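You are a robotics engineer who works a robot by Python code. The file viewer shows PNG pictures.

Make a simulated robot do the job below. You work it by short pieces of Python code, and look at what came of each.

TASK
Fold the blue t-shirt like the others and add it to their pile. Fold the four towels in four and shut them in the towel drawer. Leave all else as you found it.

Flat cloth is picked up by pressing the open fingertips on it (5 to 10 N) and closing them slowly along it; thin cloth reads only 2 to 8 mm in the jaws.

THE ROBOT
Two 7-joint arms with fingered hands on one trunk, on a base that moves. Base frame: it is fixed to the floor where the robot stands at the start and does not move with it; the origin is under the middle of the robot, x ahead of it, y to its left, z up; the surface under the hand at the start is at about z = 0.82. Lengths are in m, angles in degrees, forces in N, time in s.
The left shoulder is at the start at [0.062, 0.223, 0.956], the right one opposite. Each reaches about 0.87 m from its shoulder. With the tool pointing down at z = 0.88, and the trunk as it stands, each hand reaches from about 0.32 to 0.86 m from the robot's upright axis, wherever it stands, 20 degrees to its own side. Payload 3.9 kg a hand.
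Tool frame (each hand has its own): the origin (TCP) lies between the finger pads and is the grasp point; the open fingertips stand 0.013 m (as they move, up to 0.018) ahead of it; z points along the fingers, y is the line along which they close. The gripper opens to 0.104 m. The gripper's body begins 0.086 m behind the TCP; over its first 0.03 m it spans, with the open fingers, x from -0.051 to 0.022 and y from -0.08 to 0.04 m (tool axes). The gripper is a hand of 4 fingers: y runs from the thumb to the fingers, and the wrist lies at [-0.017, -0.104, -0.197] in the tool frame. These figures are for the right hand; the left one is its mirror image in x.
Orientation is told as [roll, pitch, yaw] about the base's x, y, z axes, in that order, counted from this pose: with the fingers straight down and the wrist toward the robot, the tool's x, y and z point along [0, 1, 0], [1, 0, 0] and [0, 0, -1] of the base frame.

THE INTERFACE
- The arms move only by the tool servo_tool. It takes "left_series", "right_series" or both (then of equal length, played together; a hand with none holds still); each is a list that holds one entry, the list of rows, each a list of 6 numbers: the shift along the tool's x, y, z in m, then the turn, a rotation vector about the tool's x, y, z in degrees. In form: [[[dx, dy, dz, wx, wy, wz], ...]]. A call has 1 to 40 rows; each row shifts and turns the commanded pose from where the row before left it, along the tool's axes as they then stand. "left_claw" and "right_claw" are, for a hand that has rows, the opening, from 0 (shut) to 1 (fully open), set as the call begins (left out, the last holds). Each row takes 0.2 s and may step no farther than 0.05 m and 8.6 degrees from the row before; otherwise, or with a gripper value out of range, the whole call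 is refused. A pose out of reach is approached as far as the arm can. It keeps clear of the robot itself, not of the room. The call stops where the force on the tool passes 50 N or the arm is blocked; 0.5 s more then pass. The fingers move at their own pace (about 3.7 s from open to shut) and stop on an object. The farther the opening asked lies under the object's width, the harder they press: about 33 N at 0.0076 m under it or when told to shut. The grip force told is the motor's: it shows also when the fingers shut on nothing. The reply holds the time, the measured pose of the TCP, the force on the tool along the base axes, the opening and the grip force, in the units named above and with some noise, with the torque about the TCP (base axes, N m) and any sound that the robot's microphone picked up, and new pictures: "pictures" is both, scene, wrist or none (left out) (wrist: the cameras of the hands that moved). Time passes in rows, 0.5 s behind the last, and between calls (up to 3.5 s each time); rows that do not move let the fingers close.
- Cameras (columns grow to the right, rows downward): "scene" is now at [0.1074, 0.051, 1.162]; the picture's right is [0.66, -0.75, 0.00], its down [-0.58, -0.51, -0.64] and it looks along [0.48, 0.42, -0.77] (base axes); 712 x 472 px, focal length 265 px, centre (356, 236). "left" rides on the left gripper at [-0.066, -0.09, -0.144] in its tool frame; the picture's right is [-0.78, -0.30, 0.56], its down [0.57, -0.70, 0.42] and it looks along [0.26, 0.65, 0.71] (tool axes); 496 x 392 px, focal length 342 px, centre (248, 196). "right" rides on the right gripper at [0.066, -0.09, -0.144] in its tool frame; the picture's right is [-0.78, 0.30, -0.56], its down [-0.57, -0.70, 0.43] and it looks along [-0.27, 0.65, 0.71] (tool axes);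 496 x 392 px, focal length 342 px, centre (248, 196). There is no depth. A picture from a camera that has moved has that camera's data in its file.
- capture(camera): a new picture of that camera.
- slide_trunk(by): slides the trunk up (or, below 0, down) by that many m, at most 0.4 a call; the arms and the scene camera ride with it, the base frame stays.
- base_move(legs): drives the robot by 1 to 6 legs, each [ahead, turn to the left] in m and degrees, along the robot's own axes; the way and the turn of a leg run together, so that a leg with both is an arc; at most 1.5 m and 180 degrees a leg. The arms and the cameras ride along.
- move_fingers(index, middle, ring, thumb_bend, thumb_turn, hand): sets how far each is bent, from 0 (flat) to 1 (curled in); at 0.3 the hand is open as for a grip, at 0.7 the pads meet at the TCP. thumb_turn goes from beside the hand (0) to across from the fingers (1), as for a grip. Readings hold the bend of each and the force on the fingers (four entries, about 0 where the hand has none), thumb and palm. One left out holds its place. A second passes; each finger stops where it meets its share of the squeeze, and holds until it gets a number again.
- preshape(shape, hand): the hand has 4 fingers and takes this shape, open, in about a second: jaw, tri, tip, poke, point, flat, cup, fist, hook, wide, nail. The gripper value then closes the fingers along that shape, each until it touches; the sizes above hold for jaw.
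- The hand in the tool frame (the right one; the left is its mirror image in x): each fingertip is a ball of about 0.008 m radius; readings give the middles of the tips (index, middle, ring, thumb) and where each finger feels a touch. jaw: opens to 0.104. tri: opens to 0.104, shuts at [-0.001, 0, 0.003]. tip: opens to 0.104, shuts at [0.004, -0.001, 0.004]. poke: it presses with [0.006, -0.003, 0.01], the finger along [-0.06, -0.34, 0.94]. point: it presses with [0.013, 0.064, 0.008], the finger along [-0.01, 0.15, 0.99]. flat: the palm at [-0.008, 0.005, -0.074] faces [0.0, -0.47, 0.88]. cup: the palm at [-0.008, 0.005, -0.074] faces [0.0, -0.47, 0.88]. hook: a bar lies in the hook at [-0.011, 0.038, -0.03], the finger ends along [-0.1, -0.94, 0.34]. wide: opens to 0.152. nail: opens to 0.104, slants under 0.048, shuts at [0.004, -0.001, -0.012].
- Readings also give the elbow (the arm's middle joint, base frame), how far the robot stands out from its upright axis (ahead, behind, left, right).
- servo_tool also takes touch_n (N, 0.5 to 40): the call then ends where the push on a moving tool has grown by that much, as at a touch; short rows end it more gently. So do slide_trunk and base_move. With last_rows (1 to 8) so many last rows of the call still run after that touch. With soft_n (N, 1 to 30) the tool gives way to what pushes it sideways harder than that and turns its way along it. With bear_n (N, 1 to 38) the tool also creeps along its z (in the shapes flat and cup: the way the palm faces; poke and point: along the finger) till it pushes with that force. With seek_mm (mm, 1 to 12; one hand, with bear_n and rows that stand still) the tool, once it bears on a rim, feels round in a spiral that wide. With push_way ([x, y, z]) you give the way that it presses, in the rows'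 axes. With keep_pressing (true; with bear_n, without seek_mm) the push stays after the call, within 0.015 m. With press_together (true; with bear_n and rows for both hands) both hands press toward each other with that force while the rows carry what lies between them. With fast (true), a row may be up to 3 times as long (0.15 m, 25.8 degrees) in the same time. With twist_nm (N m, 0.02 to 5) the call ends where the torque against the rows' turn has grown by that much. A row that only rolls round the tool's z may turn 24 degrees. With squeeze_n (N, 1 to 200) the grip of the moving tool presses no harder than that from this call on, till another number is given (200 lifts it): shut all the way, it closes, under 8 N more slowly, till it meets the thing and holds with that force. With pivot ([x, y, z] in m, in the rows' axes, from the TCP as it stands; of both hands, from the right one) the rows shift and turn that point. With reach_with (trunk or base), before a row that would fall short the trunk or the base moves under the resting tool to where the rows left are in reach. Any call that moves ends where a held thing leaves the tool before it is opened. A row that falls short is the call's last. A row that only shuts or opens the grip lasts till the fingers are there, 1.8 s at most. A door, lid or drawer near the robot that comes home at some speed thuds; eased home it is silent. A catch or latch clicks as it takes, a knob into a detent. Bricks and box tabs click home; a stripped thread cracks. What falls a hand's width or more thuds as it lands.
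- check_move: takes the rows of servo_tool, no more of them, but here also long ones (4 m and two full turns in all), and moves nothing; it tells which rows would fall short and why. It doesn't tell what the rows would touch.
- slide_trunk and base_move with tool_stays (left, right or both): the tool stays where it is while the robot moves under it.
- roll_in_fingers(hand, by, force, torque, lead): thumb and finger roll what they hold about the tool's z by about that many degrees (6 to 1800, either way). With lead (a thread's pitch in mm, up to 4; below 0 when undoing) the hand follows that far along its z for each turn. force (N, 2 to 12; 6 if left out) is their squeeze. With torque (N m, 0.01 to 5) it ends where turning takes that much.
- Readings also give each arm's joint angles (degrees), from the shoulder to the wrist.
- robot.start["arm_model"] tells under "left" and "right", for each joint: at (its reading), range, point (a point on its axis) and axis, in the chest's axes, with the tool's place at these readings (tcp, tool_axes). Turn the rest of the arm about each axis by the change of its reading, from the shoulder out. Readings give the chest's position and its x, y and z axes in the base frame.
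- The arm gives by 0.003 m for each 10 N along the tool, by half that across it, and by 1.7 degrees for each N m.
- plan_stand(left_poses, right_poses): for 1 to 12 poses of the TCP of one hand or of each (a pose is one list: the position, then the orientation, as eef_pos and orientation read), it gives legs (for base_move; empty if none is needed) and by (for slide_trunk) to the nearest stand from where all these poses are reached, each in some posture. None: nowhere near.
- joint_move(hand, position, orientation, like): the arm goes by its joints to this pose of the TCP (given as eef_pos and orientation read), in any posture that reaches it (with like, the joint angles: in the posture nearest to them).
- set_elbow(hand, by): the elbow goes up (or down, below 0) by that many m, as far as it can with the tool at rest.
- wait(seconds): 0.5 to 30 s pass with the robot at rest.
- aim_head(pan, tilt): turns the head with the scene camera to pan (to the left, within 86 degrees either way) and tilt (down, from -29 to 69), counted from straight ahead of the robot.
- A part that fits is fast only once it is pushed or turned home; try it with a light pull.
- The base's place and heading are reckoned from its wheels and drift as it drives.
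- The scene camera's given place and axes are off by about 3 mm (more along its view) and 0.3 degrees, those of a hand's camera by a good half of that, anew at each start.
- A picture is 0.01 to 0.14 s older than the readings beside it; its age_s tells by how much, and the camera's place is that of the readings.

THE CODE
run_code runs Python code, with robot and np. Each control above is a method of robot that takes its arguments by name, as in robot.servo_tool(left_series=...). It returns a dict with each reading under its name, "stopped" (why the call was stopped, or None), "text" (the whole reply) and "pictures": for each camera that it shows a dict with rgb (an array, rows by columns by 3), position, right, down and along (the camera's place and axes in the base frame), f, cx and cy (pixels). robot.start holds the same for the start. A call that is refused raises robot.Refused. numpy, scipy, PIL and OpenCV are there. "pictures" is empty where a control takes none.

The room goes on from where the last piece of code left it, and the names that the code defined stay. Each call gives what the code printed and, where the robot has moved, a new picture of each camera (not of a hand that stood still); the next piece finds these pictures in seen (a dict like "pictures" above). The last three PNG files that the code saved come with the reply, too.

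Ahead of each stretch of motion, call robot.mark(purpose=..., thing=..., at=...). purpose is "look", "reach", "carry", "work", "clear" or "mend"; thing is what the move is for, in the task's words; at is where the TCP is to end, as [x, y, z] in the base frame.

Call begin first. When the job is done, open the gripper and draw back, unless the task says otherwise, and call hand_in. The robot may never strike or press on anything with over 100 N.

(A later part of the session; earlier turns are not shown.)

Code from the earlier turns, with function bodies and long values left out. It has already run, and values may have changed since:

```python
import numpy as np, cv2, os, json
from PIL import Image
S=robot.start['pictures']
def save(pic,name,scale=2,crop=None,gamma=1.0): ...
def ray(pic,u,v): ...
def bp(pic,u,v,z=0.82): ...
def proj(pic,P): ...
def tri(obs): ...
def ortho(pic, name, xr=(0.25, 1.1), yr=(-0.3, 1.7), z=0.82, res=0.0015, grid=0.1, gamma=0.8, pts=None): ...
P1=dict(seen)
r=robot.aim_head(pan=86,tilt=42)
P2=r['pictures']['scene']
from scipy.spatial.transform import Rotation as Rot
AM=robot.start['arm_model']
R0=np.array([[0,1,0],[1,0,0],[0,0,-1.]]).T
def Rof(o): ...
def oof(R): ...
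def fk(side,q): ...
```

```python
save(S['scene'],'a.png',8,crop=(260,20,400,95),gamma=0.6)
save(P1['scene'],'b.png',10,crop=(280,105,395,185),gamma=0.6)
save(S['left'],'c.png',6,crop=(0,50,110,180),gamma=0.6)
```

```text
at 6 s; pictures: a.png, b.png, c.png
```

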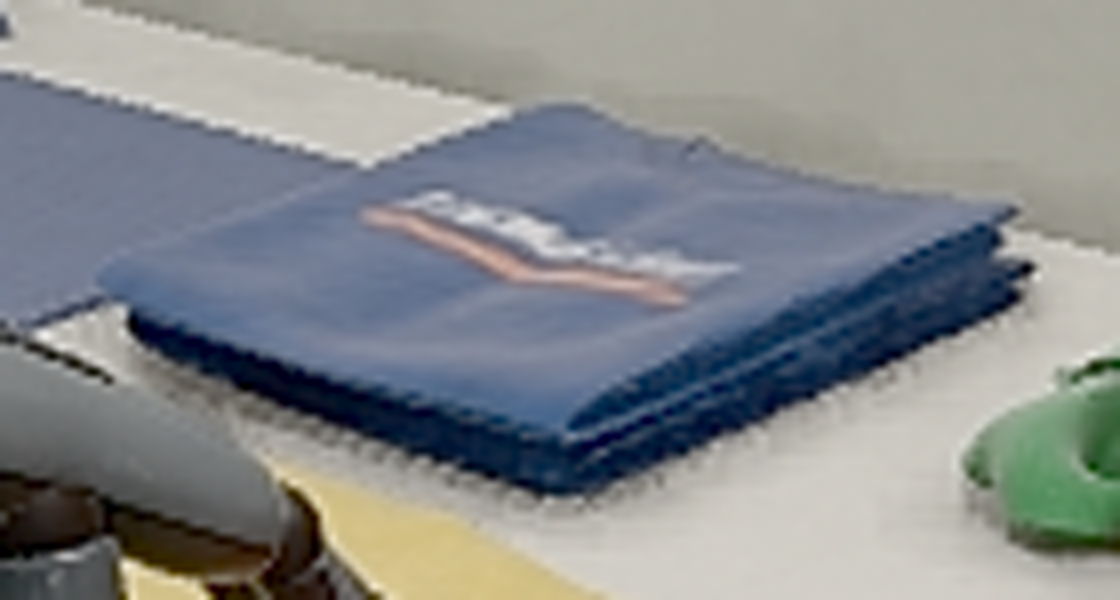

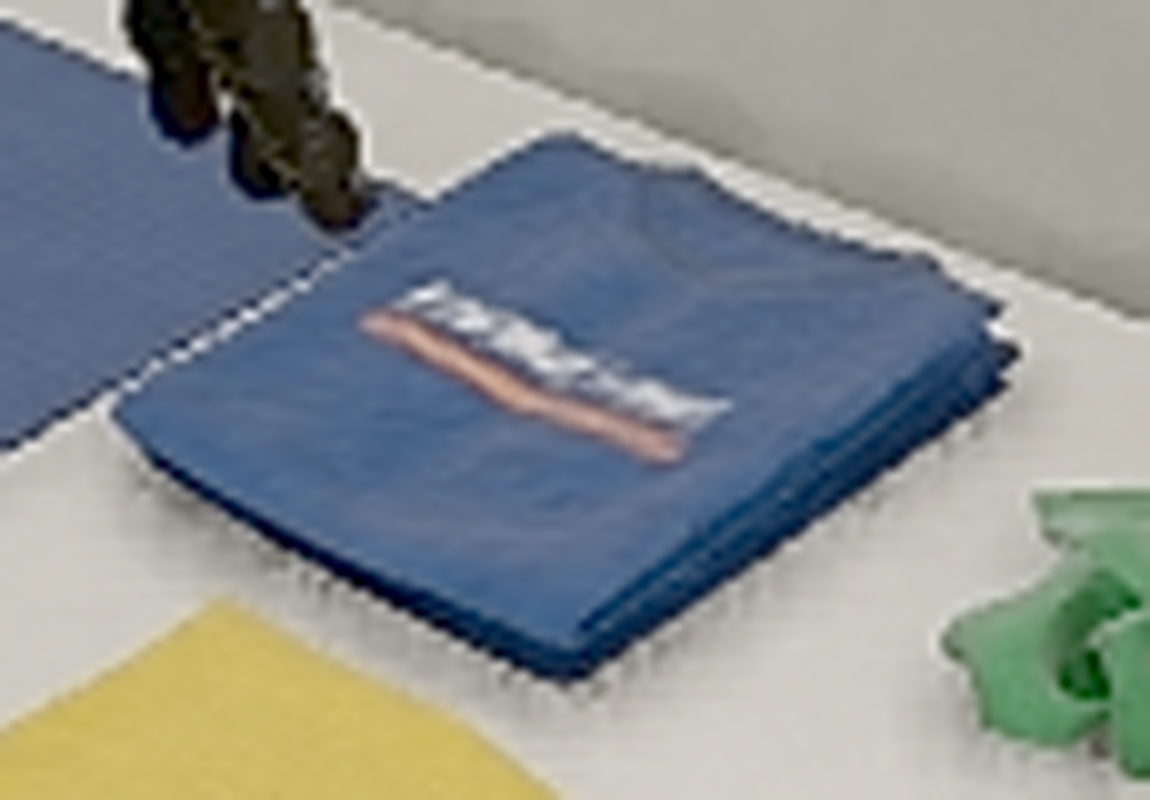

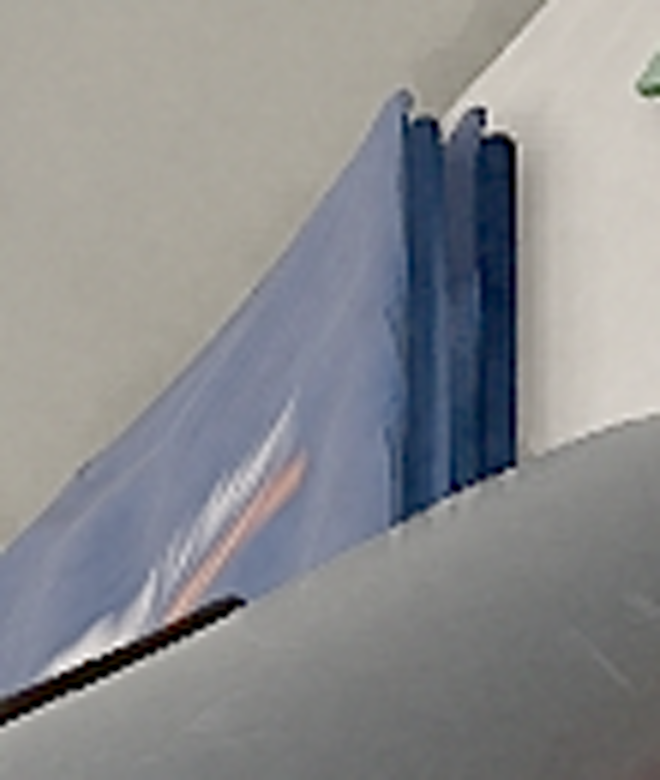

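```python
TH=np.radians(3.4);C0=np.array([0.397,0.054])
def uvt(P):
    d=np.array(P[:2])-C0
    return np.round([d@[np.cos(TH),np.sin(TH)],d@[-np.sin(TH),np.cos(TH)],P[2]],3)
a=lambda x,y:(S['scene'],260+x/8-0.5,20+y/8-0.5)
b=lambda x,y:(P1['scene'],280+x/10-0.5,105+y/10-0.5)
for n,o in dict(NL=[a(97,280),b(112,410)],NR=[a(565,432),b(570,648)],FR=[a(1018,210),b(1003,307)],FL=[a(555,100),b(555,133)],logoR=[a(685,300),b(680,450)],logoL=[a(363,212),b(363,320)],botNR=[a(560,495),b(565,682)]).items():
    P,e=tri(o);print(n,np.round(P,3),uvt(P),e)
for n,(u,v) in dict(hemN=(243,171.5),hemF=(319,123),pitN=(188.5,139.5),slN=(180,144.5)).items():
    print(n,uvt(bp(P1['scene'],u,v,0.827)))
for n,(u,v) in dict(hemN=(434.5,209),pitF=(492,160),slF1=(502,160.6),slF2=(502,150)).items():
    print(n,uvt(bp(P2,u,v,0.827)))
```

```text
NL [0.713 0.979 0.854] [0.37  0.905 0.854] [array([-0., -0.]), array([ 0.1, -0. ])]
NR [0.723 0.703 0.855] [0.364 0.628 0.855] [array([-0., -0.]), array([ 0.1, -0. ])]
FR [1.04  0.73  0.859] [0.682 0.637 0.859] [array([-0.1, -0. ]), array([0.2, 0. ])]
FL [1.012 0.996 0.864] [0.669 0.904 0.864] [array([ 0.4, -0. ]), array([-0.3,  0. ])]
logoR [0.854 0.763 0.858] [0.499 0.681 0.858] [array([-0.1, -0. ]), array([ 0.1, -0. ])]
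logoL [0.83  0.939 0.863] [0.485 0.857 0.863] [array([-0.2, -0. ]), array([ 0.2, -0. ])]
botNR [0.73  0.715 0.828] [0.372 0.64  0.828] [array([ 0.1, -0. ]), array([ 0., -0.])]
hemN [0.138 0.953 0.827]
hemF [0.633 0.983 0.827]
pitN [0.131 1.365 0.827]
slN [0.083 1.356 0.827]
hemN [0.13  0.948 0.827]
pitF [0.624 1.362 0.827]
slF1 [0.677 1.347 0.827]
slF2 [0.754 1.481 0.827]
at 6 s; pictures: none, as the robot has not moved
```

```python
print(bp(P1['scene'],396,386,0),bp(P1['scene'],413,399,0))
robot.mark(purpose="reach",thing="blue t-shirt",at=[0.31,1.75,1.24])
robot.aim_head(pan=0,tilt=55)
r=robot.base_move(legs=[[0,92],[1.26,0],[0,-88.6]])
print(r['text'])
```

```text
[0.44204897 0.0783976  0.        ] [ 0.45165663 -0.01732011  0.        ]
clock: 22.7
left_eef_pos: [0.3154, 1.7683, 1.2373]
left_orientation: [0.3, 0.0, 3.0]
left_ft_force: [-0.1, 0.0, 0.0]
left_wrist_torque: [0.0, -0.01, 0.01]
left_gripper_width: 0.1038
left_grasp_force: 0.1
left_shape: jaw
left_bend: [0.3, 0.3, 0.3, 0.3, 0.98]
left_finger forces: [0.1, 0.0, 0.1, 0.0, 0.0, 0.0]
left_fingertips: [[-0.0122, 0.0599, 0.002], [0.0108, 0.0589, 0.0043], [0.0351, 0.0597, -0.0002], [0.0008, -0.0604, 0.0006]]
left_joint angles: [-22.2, 62.9, 56.7, 132.7, 81.2, -94.8, 14.7]
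left_elbow: [-0.0558, 1.764, 1.2029]
right_eef_pos: [0.4604, 1.357, 1.2435]
right_orientation: [-0.4, 0.4, 3.1]
right_ft_force: [-0.4, -0.5, 0.2]
right_wrist_torque: [0.06, -0.04, 0.03]
right_gripper_width: 0.1038
right_grasp_force: 0.1
right_shape: jaw
right_bend: [0.3, 0.3, 0.3, 0.3, 0.98]
right_finger forces: [0.0, 0.0, 0.1, 0.0, 0.0, 0.0]
right_fingertips: [[0.011, 0.059, 0.0026], [-0.0102, 0.06, 0.0043], [-0.0341, 0.0604, 0.0], [0.0002, -0.0602, 0.0009]]
right_joint angles: [86.7, 37.2, -50.5, 100.0, -120.2, 102.6, -109.5]
right_elbow: [0.3479, 1.005, 1.3482]
trunk travel left (down, up): [-0.757, 0.183]
robot x, y, heading: [-0.0357, 1.2739, 3.2]
stands out: [0.58, 0.24, 0.56, 0.36]
chest position: [-0.0373, 1.2758, 1.3041]
chest axes: [[0.9985, 0.054, 0.0], [-0.054, 0.9985, -0.0005], [0.0, 0.0005, 1.0]]
head pan, tilt: [0.0, 55.0]
at 23 s; pictures: scene, right, left
```

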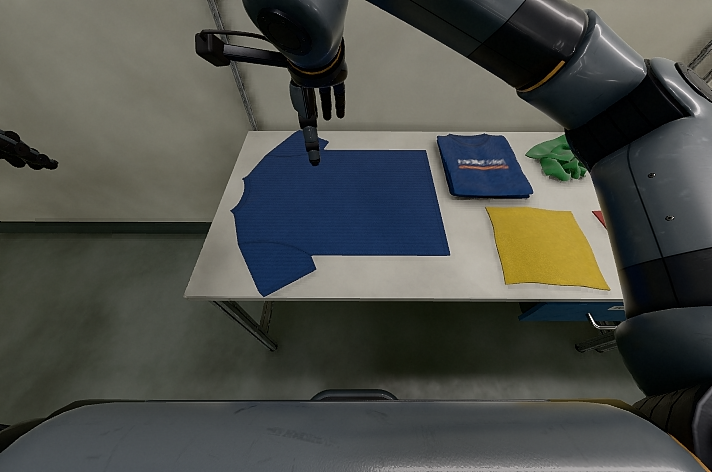

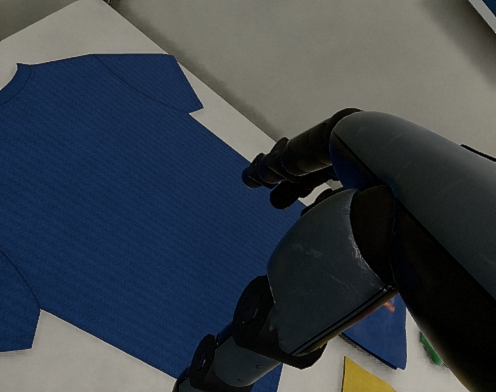

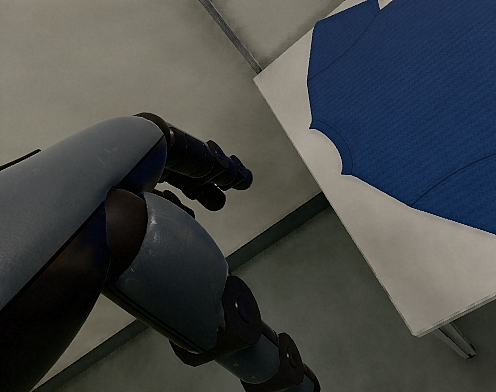

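```python
P3=dict(seen)
ZT=0.825
class TF: 
    o=np.array([0.397,0.054]); th=np.radians(3.4)
def T2B(u,v,z=None):
    c,s=np.cos(TF.th),np.sin(TF.th)
    u=np.asarray(u,float);v=np.asarray(v,float)
    x=TF.o[0]+c*u-s*v;y=TF.o[1]+s*u+c*v
    return np.stack([x,y,np.zeros_like(x)+(ZT if z is None else z)],-1)
def B2T(P):
    P=np.asarray(P,float);c,s=np.cos(TF.th),np.sin(TF.th)
    dx=P[...,0]-TF.o[0];dy=P[...,1]-TF.o[1]
    return np.stack([c*dx+s*dy,-s*dx+c*dy,P[...,2]],-1)
def tortho(pic,name,ur=(-0.1,0.8),vr=(0.5,1.8),z=None,res=0.001,grid=0.1,gamma=0.7,pts=None):
    z=ZT if z is None else z
    us=np.arange(ur[1],ur[0],-res);vs=np.arange(vr[1],vr[0],-res)
    U,V=np.meshgrid(us,vs,indexing='ij')
    P=T2B(U,V,z)
    uv=proj(pic,P).astype(np.float32)-0.5
    zc=(P-np.array(pic['position']))@np.array(pic['along'])
    uv[zc<0.02]=-100
    im=cv2.remap(np.asarray(pic['rgb']).astype(np.uint8),uv[...,0],uv[...,1],cv2.INTER_CUBIC)
    raw=im.copy()
    im=(255*(im/255.)**gamma).astype(np.uint8)
    if grid:
        ov=im.copy()
        gu=np.arange(np.ceil(ur[0]/grid-1e-9)*grid,ur[1],grid);gv=np.arange(np.ceil(vr[0]/grid-1e-9)*grid,vr[1],grid)
        for x in gu:
            r=int(round((ur[1]-x)/res));cv2.line(ov,(0,r),(im.shape[1],r),(0,255,255),1)
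        for y in gv:
            c=int(round((vr[1]-y)/res));cv2.line(ov,(c,0),(c,im.shape[0]),(0,255,255),1)
        im=cv2.addWeighted(ov,0.3,im,0.7,0)
        for x in gu:
            r=int(round((ur[1]-x)/res));cv2.putText(im,'%.2f'%x,(2,r-2),cv2.FONT_HERSHEY_SIMPLEX,0.42,(255,60,0),1)
        for y in gv:
            c=int(round((vr[1]-y)/res));cv2.putText(im,'%.2f'%y,(c+2,12),cv2.FONT_HERSHEY_SIMPLEX,0.42,(255,60,0),1)
    if pts is not None:
        for p in pts:
            cv2.circle(im,(int(round((vr[1]-p[1])/res)),int(round((ur[1]-p[0])/res))),3,(255,0,255),-1)
    if name: Image.fromarray(im).save(name)
    return raw
tortho(P3['scene'],'a.png',vr=(0.3,1.8))
tortho(P3['right'],'b.png',vr=(0.6,1.8))
tortho(P3['left'],'c.png',vr=(0.9,1.8))
# base front and chest front
print(B2T(bp(P3['scene'],356,389,0.3)),B2T(bp(P3['scene'],356,389,0.9)),B2T(bp(P3['scene'],356,400,1.37)),B2T(np.array([-0.0357,1.2739,0])),P3['scene']['position'])
```

```text
[-0.13215127  1.24352102  0.3       ] [-0.18530452  1.24413992  0.9       ] [-0.2311232   1.24464903  1.37      ] [-0.35959053  1.24341463  0.        ] [0.0846 1.2824 1.5061]
at 23 s; pictures: a.png, b.png, c.png
```

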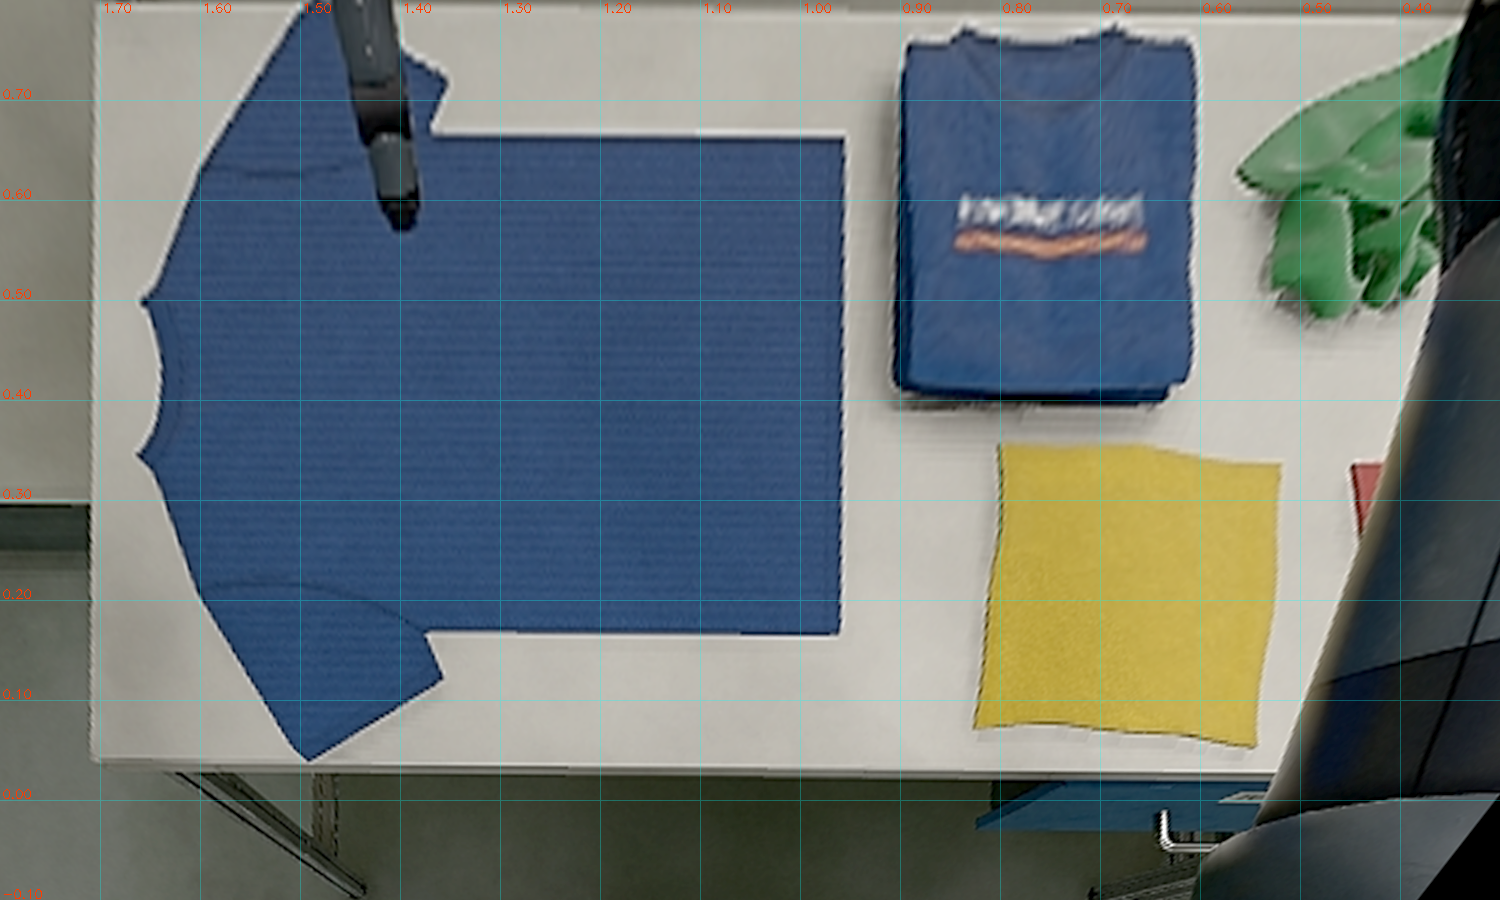

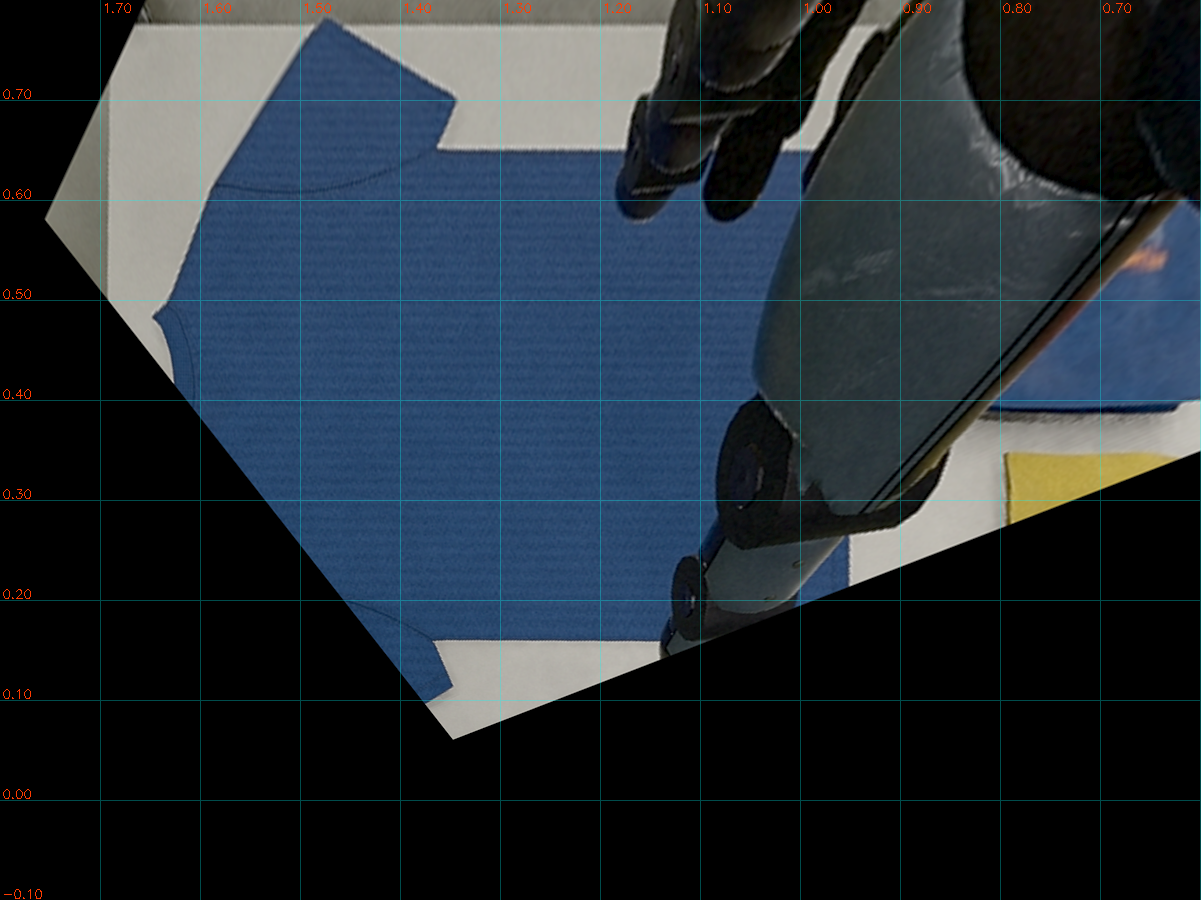

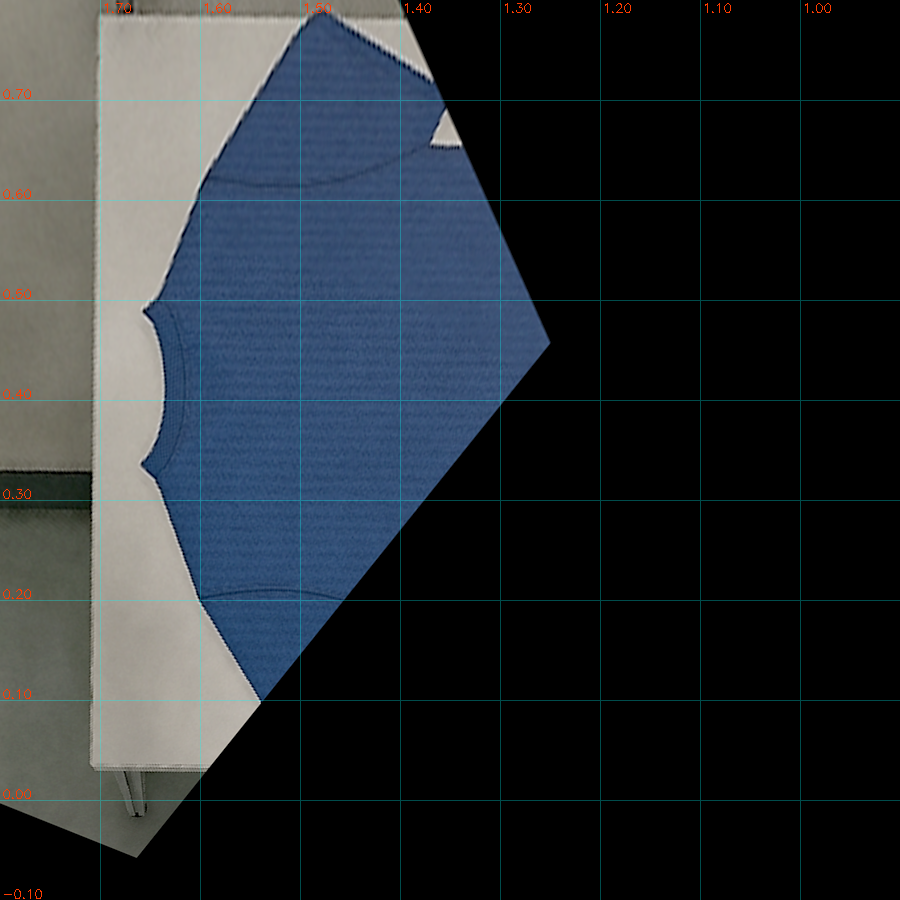

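```python
from scipy.interpolate import PchipInterpolator, CubicSpline
from scipy.spatial.transform import Slerp
# re-anchor the table frame on the near edge as now seen
pa=T2B(0.036,1.705)[:2];pb=T2B(0.029,0.55)[:2]
d=(pa-pb)/np.linalg.norm(pa-pb);TF.th=np.arctan2(-d[0],d[1]);TF.o=pa-1.70*d
print(np.degrees(TF.th),TF.o)
ST={'r':r}
def upd(r):
    if 'left_eef_pos' in r: ST['r']=r
    return r
def cur(side):
    r=ST['r'];return np.array(r[side+'_eef_pos'],float),Rof(r[side+'_orientation'])
def RT(yaw=0,pitch=0,roll=0):
    # yaw about table z; pitch>0: finger tips swing towards the thumb's side (back), pitch<0 tips swing forward
    return Rot.from_euler('xyz',[roll,pitch,yaw+np.degrees(TF.th)],degrees=True).as_matrix()@R0
def W(u,v,h,yaw=0,pitch=0,roll=0):
    return (T2B(u,v,ZT+h),RT(yaw,pitch,roll))
def to_rows(start,poses):
    p,R=start;rows=[]
    for p1,R1 in poses:
        d=R.T@(p1-p);w=np.degrees(Rot.from_matrix(R.T@R1).as_rotvec())
        rows.append([float(x) for x in np.r_[d,w]]);p,R=p1,R1
    return rows
def make_curve(wps,ts):
    P=np.array([w[0] for w in wps]);f=PchipInterpolator(ts,P,axis=0)
    sl=Slerp(ts,Rot.from_matrix([w[1] for w in wps]))
    return lambda t:(f(t),sl(min(max(t,ts[0]),ts[-1])).as_matrix())
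def plan(step=0.04,rstep=7.0,ease=True,n=None,start=None,**hands):
    # hands: side -> list of waypoints (same count for both hands); returns side -> list of poses, one per row
    hands={s:[(start[s] if start else cur(s))]+list(w) for s,w in hands.items() if w is not None}
    m=len(next(iter(hands.values())))
    cost=[max(max(np.linalg.norm(w[i+1][0]-w[i][0])/step,np.degrees(Rot.from_matrix(w[i][1].T@w[i+1][1]).magnitude())/rstep) for w in hands.values())+1e-3 for i in range(m-1)]
    ts=np.r_[0,np.cumsum(cost)]
    cv={s:make_curve(w,ts) for s,w in hands.items()}
    N=n or max(1,int(np.ceil(ts[-1]))+(2 if ease and ts[-1]>1.5 else 0))
    while True:
        w=np.ones(N)
        if ease and N>=4: w[0]=w[-1]=0.4;w[1]=w[-2]=0.8
        tt=np.cumsum(w)/w.sum()*ts[-1]
        out={s:[cv[s](t) for t in tt] for s in hands}
        ok=True
        for s in hands:
            rr=np.array(to_rows(hands[s][0],out[s]))
            if np.linalg.norm(rr[:,:3],axis=1).max()>0.049 or np.linalg.norm(rr[:,3:],axis=1).max()>8.4: ok=False
        if ok: return out
        N+=1
def brief(r):
    s='t=%.1f stopped=%s'%(r['clock'],r['stopped'])
    for sd in ('left','right'):
        p=B2T(np.array(r[sd+'_eef_pos']));p[2]-=ZT
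        o=np.array(r[sd+'_orientation'])-[0,0,np.degrees(TF.th)]
        s+='\n %s uvh=%s rpy=%s F=%s w=%.4f g=%.1f ff=%s q=%s elb=%s'%(sd[0].upper(),np.round(p,4),np.round(o,1),r[sd+'_ft_force'],r[sd+'_gripper_width'],r[sd+'_grasp_force'],r[sd+'_finger forces'],np.round(r[sd+'_joint angles']).astype(int),np.round(B2T(np.array(r[sd+'_elbow'])),2))
    b=r['robot x, y, heading'];s+='\n base uv=%s hd=%.1f chest z=%.3f'%(np.round(B2T(np.array([b[0],b[1],0]))[:2],3),b[2]-np.degrees(TF.th),r['chest position'][2])
    for l in r['text'].split('\n'):
        k=l.split(':')[0]
        if not (k.startswith('left_') or k.startswith('right_') or k in('clock','trunk travel left (down, up)','robot x, y, heading','stands out','chest position','chest axes','head pan, tilt')): s+='\n  | '+l
    print(s)
def run(pl,lc=None,rc=None,quiet=False,**kw):
    N=len(next(iter(pl.values())));i=0
    rows={s:to_rows(cur(s),pl[s]) for s in pl}
    while i<N:
        a={s+'_series':[rows[s][i:i+40]] for s in rows}
        if i==0:
            if lc is not None and 'left' in rows: a['left_claw']=lc
            if rc is not None and 'right' in rows: a['right_claw']=rc
        r=upd(robot.servo_tool(**a,**kw));i+=40
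        if r['stopped']: break
    if not quiet: brief(r)
    return r
def chk(**hands):
    a={s+'_series':[to_rows(cur(s),w)] for s,w in hands.items()}
    c=robot.check_move(**a);print(c['text']);return c
brief(r)
tortho(P3['scene'],'a.png',vr=(0.85,1.75),ur=(-0.05,0.8),grid=0.05,res=0.0008)
c=chk(left=[W(0.05,1.48,0.06),W(0.05,1.48,0.012),W(-0.11,1.48,0.04),W(0.06,1.48,0.17,pitch=10),W(0.24,1.48,0.02,pitch=25)],
      right=[W(0.168,0.985,0.06),W(0.168,0.985,0.012),W(0.01,0.985,0.03),W(0.06,0.985,0.06,pitch=10),W(0.13,0.985,0.02,pitch=25)])
print(c.keys())
```

```text
3.0527571029142377 [0.42235354 0.06054637]
t=22.7 stopped=None
 L uvh=[-0.0159  1.711   0.4123] rpy=[ 0.3  0.  -0.1] F=[-0.1, 0.0, 0.0] w=0.1038 g=0.1 ff=[0.1, 0.0, 0.1, 0.0, 0.0, 0.0] q=[-22  63  57 133  81 -95  15] elb=[-0.39  1.73  1.2 ]
 R uvh=[0.107  1.2926 0.4185] rpy=[-0.4  0.4  0. ] F=[-0.4, -0.5, 0.2] w=0.1038 g=0.1 ff=[0.0, 0.0, 0.1, 0.0, 0.0, 0.0] q=[  87   37  -50  100 -120  103 -110] elb=[-0.02  0.95  1.35]
 base uv=[-0.393  1.236] hd=0.1 chest z=1.304
every row is in reach
left fingertips at the last pose, as now bent (base frame): [[0.635, 1.541, 0.817], [0.635, 1.564, 0.816], [0.635, 1.588, 0.819], [0.528, 1.548, 0.869]]
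right fingertips at the last pose, as now bent (base frame): [[0.551, 1.065, 0.817], [0.553, 1.042, 0.816], [0.556, 1.019, 0.82], [0.445, 1.048, 0.869]]
dict_keys(['stopped', 'text', 'every row is in reach', 'left fingertips at the last pose, as now bent (base frame)', 'right fingertips at the last pose, as now bent (base frame)', 'pictures'])
at 23 s; pictures: scene, a.png
```

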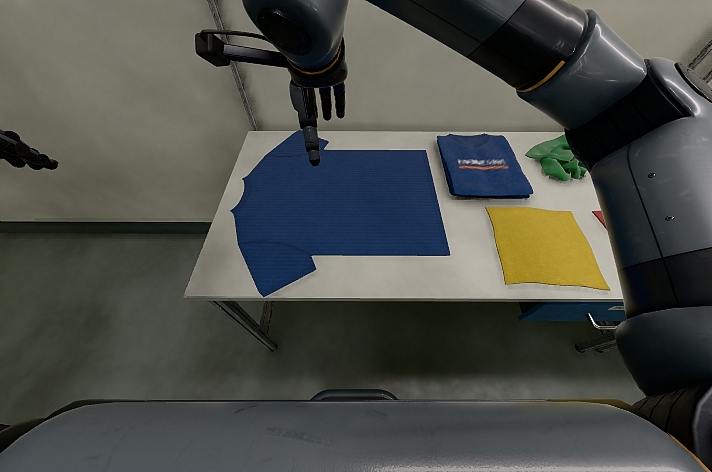

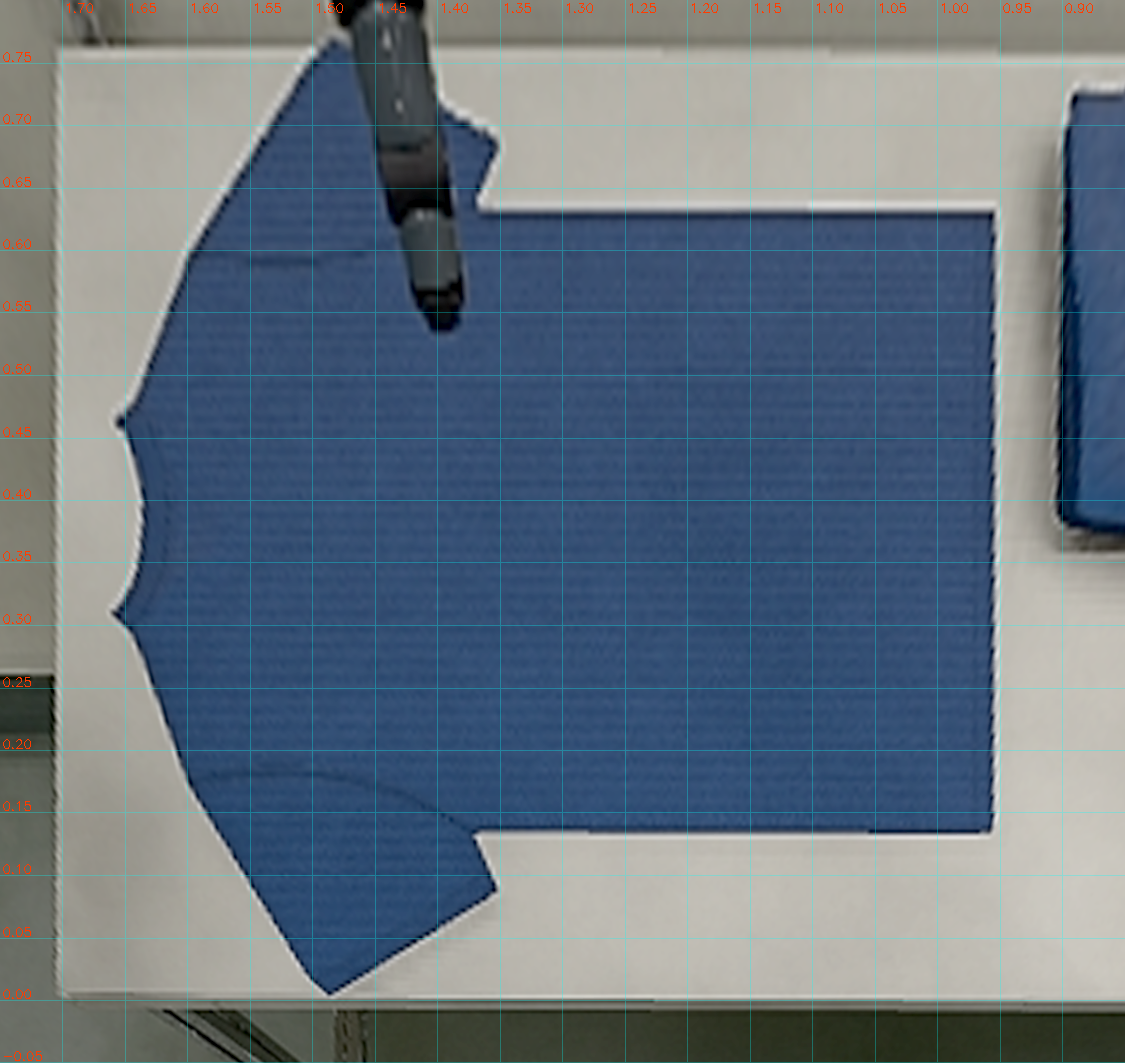

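```python
robot.mark(purpose="reach",thing="blue t-shirt (near sleeve and hem corner)",at=list(T2B(0.168,0.985,ZT+0.012)))
pl=plan(left=[W(0.04,1.50,0.14),W(0.048,1.482,0.045)],right=[W(0.165,1.0,0.14),W(0.166,0.985,0.045)],step=0.045)
r=run(pl,lc=0.45,rc=0.45)
print(r['left_fingertips'],r['right_fingertips'])
```

```text
t=24.9 stopped=None
 L uvh=[0.0057 1.6241 0.3492] rpy=[ 0.1  0.1 -0.1] F=[0.1, 0.3, 0.2] w=0.0471 g=0.1 ff=[0.0, 0.0, 0.1, 0.0, 0.0, 0.0] q=[-66  80  69 144  79 -58  35] elb=[-0.44  1.73  1.34]
 R uvh=[0.1348 1.1573 0.3485] rpy=[-0.2  0.   0.1] F=[-0.7, -0.3, 0.1] w=0.0468 g=0.0 ff=[0.0, 0.1, 0.0, 0.0, 0.0, 0.1] q=[  69   61  -47  113 -120   89 -119] elb=[-0.09  0.83  1.31]
 base uv=[-0.393  1.236] hd=0.1 chest z=1.304
  | left hand out of reach, approached as far as the arm can: row 4 (row 4: joint 1, 4 at its end (1 is at the shoulder); short by 0.007 m and 0.0 degrees)
  | left joints allow a turn about the tool's z of: [210.0, 0.0]
  | right joints allow a turn about the tool's z of: [320.0, -40.0]
[[-0.0098, 0.0309, 0.0038], [0.0111, 0.0308, 0.0049], [0.0319, 0.0327, -0.0002], [0.0002, -0.0327, 0.0031]] [[0.0097, 0.0307, 0.0039], [-0.0113, 0.0311, 0.0036], [-0.0318, 0.0322, 0.0006], [0.0004, -0.0313, 0.0029]]
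at 25 s; pictures: scene, right, left
```

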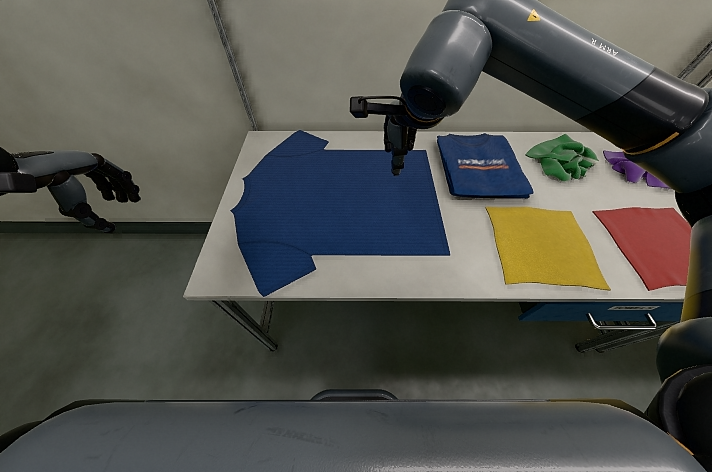

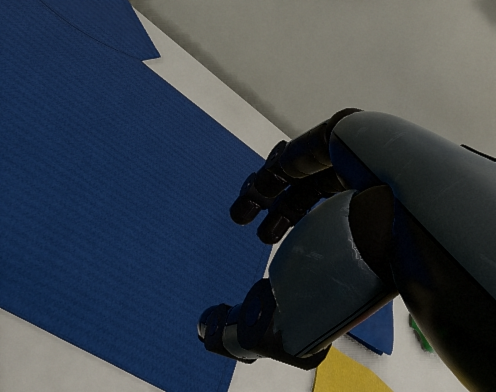

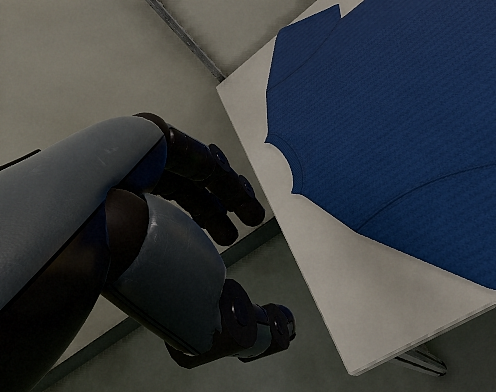

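```python
def chkpl(pl,verbose=False):
    N=len(next(iter(pl.values())))
    idx=list(range(N)) if N<=40 else sorted(set(np.round(np.linspace(0,N-1,40)).astype(int)))
    a={s+'_series':[to_rows(cur(s),[pl[s][i] for i in idx])] for s in pl}
    c=robot.check_move(**a)
    ok='every row is in reach' in c['text']
    if verbose or not ok: print('\n'.join(l for l in c['text'].split('\n') if 'fingertips' not in l))
    return ok
def go(pl,**kw):
    if not chkpl(pl): raise RuntimeError('path falls short')
    return run(pl,**kw)
pl=plan(left=[W(0.06,1.60,0.20),W(0.048,1.482,0.045)],right=[W(0.17,1.04,0.19),W(0.166,0.985,0.045)],step=0.045)
r=go(pl)
```

```text
t=27.5 stopped=None
 L uvh=[0.0471 1.4819 0.0443] rpy=[ 0.3  0.  -0.1] F=[0.2, 0.2, 0.2] w=0.0471 g=0.0 ff=[0.0, 0.0, 0.1, 0.1, 0.1, 0.0] q=[ -4  63 -43 124   4 -53  67] elb=[-0.32  1.71  1.15]
 R uvh=[0.1649 0.9849 0.0446] rpy=[0.  0.1 0. ] F=[-0.2, -0.5, -0.1] w=0.0471 g=0.0 ff=[0.1, 0.0, 0.1, 0.0, 0.0, 0.0] q=[  37   67  -59   95 -139   42 -127] elb=[-0.18  0.77  1.22]
 base uv=[-0.393  1.236] hd=0.1 chest z=1.305
  | left joints allow a turn about the tool's z of: [50.0, -110.0]
  | right joints allow a turn about the tool's z of: [360.0, -20.0]
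at 28 s; pictures: scene, right, left
```

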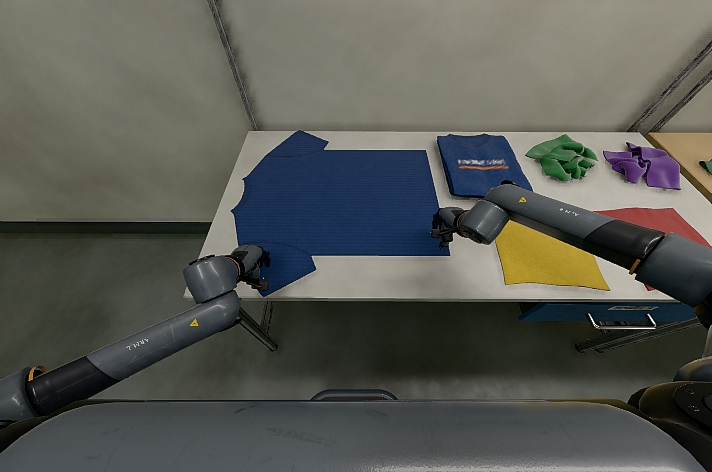

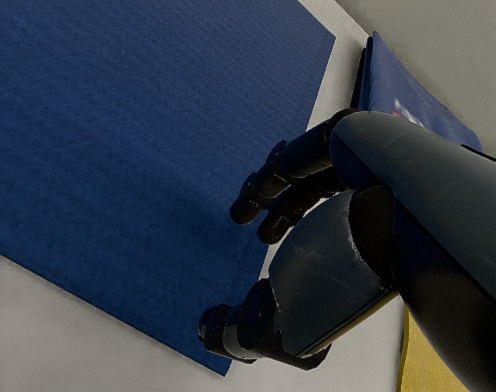

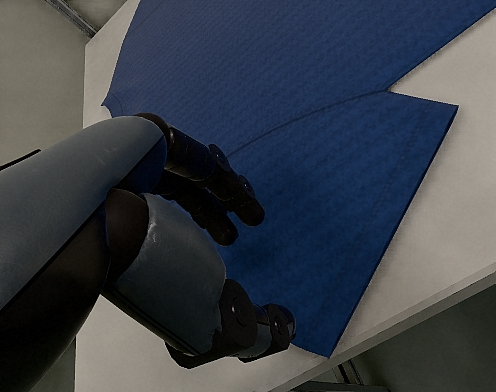

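```python
P4=dict(seen)
def tips(side,r=None):
    r=r or ST['r'];p=np.array(r[side+'_eef_pos']);R=Rof(r[side+'_orientation'])
    return B2T(p+np.array(r[side+'_fingertips'])@R.T)
def cat(names,out):
    ims=[np.array(Image.open(n).convert('RGB')) for n in names];h=max(i.shape[0] for i in ims)
    Image.fromarray(np.hstack([np.pad(i,((0,h-i.shape[0]),(0,6),(0,0))) for i in ims])).save(out)
tortho(P4['left'],'t1.png',ur=(-0.05,0.25),vr=(1.3,1.62),res=0.0005,grid=0.02,pts=tips('left'),z=0.827)
tortho(P4['right'],'t2.png',ur=(0.05,0.35),vr=(0.88,1.2),res=0.0005,grid=0.02,pts=tips('right'),z=0.827)
cat(['t1.png','t2.png'],'a.png');os.remove('t1.png');os.remove('t2.png')
print(B2T(tri([(P4['left'],457.5,105.5),(P3['scene'],315.5,269.5)])[0]),B2T(tri([(P4['left'],329,357),(P3['scene'],264,297)])[0]),B2T(tri([(P4['right'],224.5,376),(P3['scene'],450,256)])[0]))
```

```text
[0.07537189 1.35064465 0.84490293] [-0.00207542  1.47710075  0.84044289] [0.1160043  0.96865938 0.85452376]
at 28 s; pictures: a.png
```

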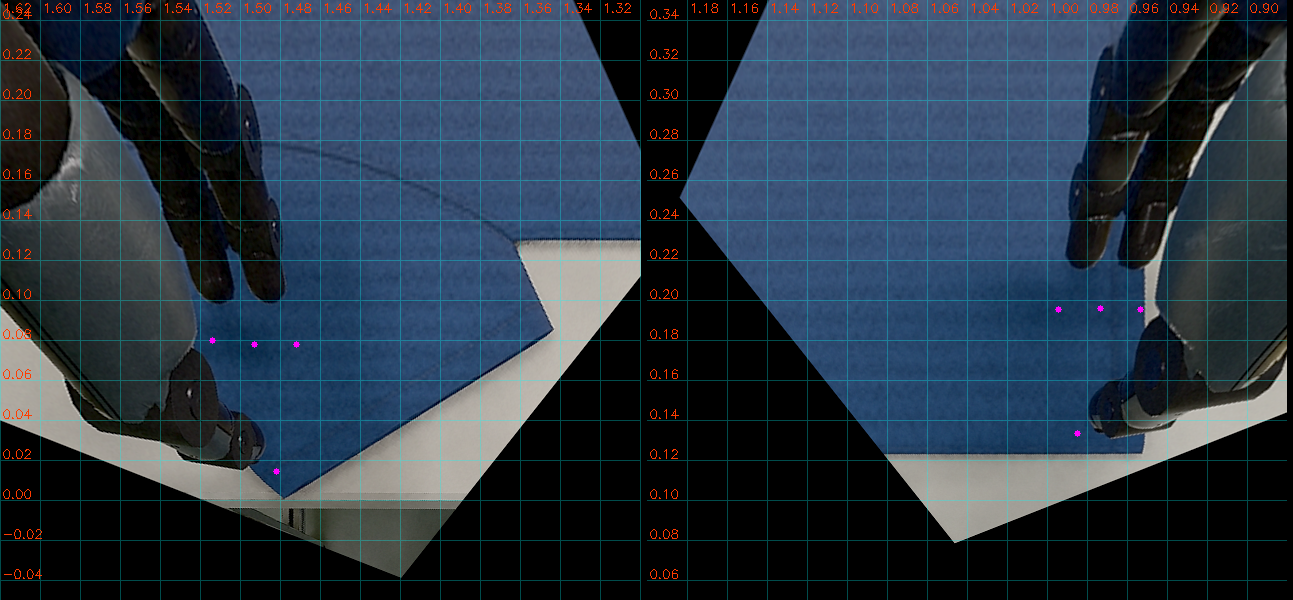

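```python
pl=plan(left=[W(0.046,1.483,0.02)],right=[W(0.161,0.983,0.02)],step=0.012)
r=run(pl)
Z6=[0.,0,0,0,0,0]
def still(sides,n,lc=None,rc=None,quiet=False,**kw):
    a={s+'_series':[[list(Z6) for _ in range(n)]] for s in sides}
    if lc is not None: a['left_claw']=lc
    if rc is not None: a['right_claw']=rc
    r=upd(robot.servo_tool(**a,**kw))
    if not quiet: brief(r)
    return r
BOTH=('left','right')
r=still(BOTH,6,bear_n=6)
print(tips('left'),tips('right'))
```

```text
t=29.0 stopped=None
 L uvh=[0.0453 1.4838 0.0204] rpy=[-0.3  0.   0. ] F=[0.0, 0.0, 0.1] w=0.0471 g=0.0 ff=[0.0, 0.1, 0.0, 0.0, 0.0, 0.0] q=[ -4  61 -44 120   1 -50  68] elb=[-0.32  1.7   1.14]
 R uvh=[0.1612 0.9829 0.02  ] rpy=[-0.1  0.   0. ] F=[-0.4, -0.4, 0.1] w=0.0471 g=0.0 ff=[0.0, 0.0, 0.1, 0.0, 0.0, 0.0] q=[  35   66  -60   93 -142   40 -126] elb=[-0.18  0.78  1.21]
 base uv=[-0.393  1.236] hd=0.1 chest z=1.304
  | left joints allow a turn about the tool's z of: [50.0, -110.0]
  | right joints allow a turn about the tool's z of: [180.0, -20.0]
t=30.7 stopped=None
 L uvh=[0.0467 1.4833 0.0098] rpy=[-0.3 -0.5  0. ] F=[-1.0, 0.6, 6.8] w=0.0471 g=0.0 ff=[0.0, 0.0, 0.0, 0.0, 0.1, 0.0] q=[ -4  59 -45 117  -1 -49  68] elb=[-0.32  1.7   1.14]
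 R uvh=[0.1606 0.9834 0.0067] rpy=[-0.1 -0.1  0. ] F=[-0.2, -0.1, 1.5] w=0.0471 g=0.0 ff=[0.0, 0.1, 0.1, 0.0, 0.0, 0.1] q=[  35   64  -60   91 -143   39 -126] elb=[-0.18  0.78  1.2 ]
 base uv=[-0.393  1.236] hd=0.2 chest z=1.304
  | left joints allow a turn about the tool's z of: [50.0, -120.0]
  | right joints allow a turn about the tool's z of: [160.0, -20.0]
[[0.07694341 1.4739769  0.83141243]
 [0.07631334 1.49468448 0.83289873]
 [0.07937717 1.51519877 0.83511833]
 [0.01403319 1.48342804 0.83141376]] [[0.1913443  0.99311239 0.82783666]
 [0.19176103 0.97211328 0.82817401]
 [0.19097317 0.95181719 0.83080804]
 [0.12935031 0.98376303 0.82874468]]
at 31 s; pictures: scene, right, left
```

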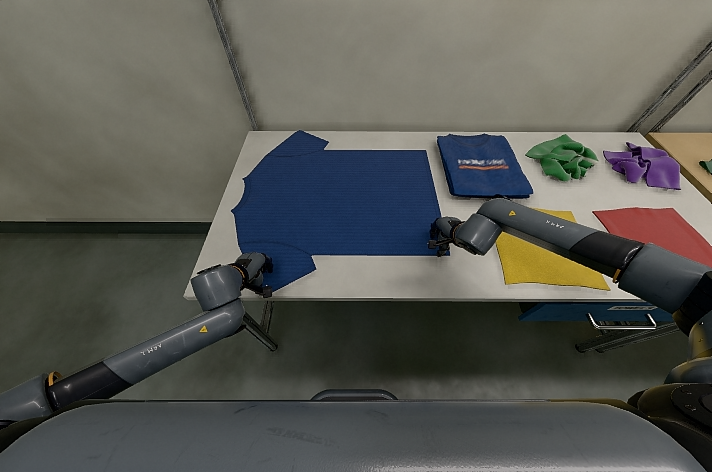

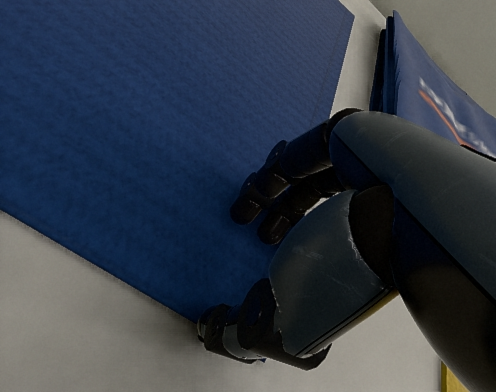

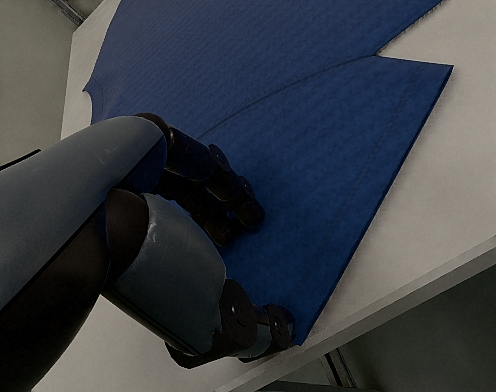

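```python
r=still(BOTH,3,bear_n=6)
r=still(BOTH,9,lc=0,rc=0,bear_n=6)
print(tips('left'),tips('right'))
P5=r
```

```text
t=31.6 stopped=None
 L uvh=[0.0456 1.4834 0.0101] rpy=[-0.2 -0.5  0. ] F=[-0.7, 0.4, 6.7] w=0.0474 g=0.1 ff=[0.0, 0.0, 0.0, 0.1, 0.0, 0.0] q=[ -5  59 -45 118  -1 -49  68] elb=[-0.32  1.7   1.14]
 R uvh=[0.1609 0.9834 0.0063] rpy=[-0.1 -0.4  0.1] F=[-0.9, -0.9, 6.0] w=0.0462 g=0.1 ff=[0.0, 0.0, 0.0, 0.0, 0.0, 0.1] q=[  35   64  -60   91 -144   39 -126] elb=[-0.18  0.78  1.2 ]
 base uv=[-0.393  1.236] hd=0.1 chest z=1.304
  | left joints allow a turn about the tool's z of: [50.0, -120.0]
  | right joints allow a turn about the tool's z of: [160.0, -20.0]
t=35.8 stopped=None
 L uvh=[0.0461 1.4829 0.0107] rpy=[-0.2 -0.2 -0.1] F=[-0.9, 0.2, 6.4] w=0.0000 g=32.6 ff=[0.0, 0.1, 0.0, 0.0, 0.0, 0.1] q=[ -4  59 -45 118   0 -49  68] elb=[-0.32  1.7   1.14]
 R uvh=[0.1615 0.9834 0.007 ] rpy=[ 0.  -0.2  0.1] F=[-0.5, 0.2, 5.2] w=0.0000 g=32.8 ff=[0.0, 0.0, 0.1, 0.0, 0.0, 0.1] q=[  35   64  -60   91 -143   39 -126] elb=[-0.17  0.78  1.2 ]
 base uv=[-0.393  1.236] hd=0.1 chest z=1.304
  | left joints allow a turn about the tool's z of: [50.0, -120.0]
  | right joints allow a turn about the tool's z of: [160.0, -20.0]
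[[0.04929006 1.47608895 0.83233495]
 [0.05010555 1.49418949 0.83267456]
 [0.046515   1.51290072 0.83489669]
 [0.03759718 1.48440037 0.83246513]] [[0.16604533 0.9906574  0.82791573]
 [0.16769267 0.97196157 0.82812132]
 [0.16262636 0.95464849 0.8312035 ]
 [0.15146369 0.9831199  0.82816477]]
at 36 s; pictures: scene, right, left
```

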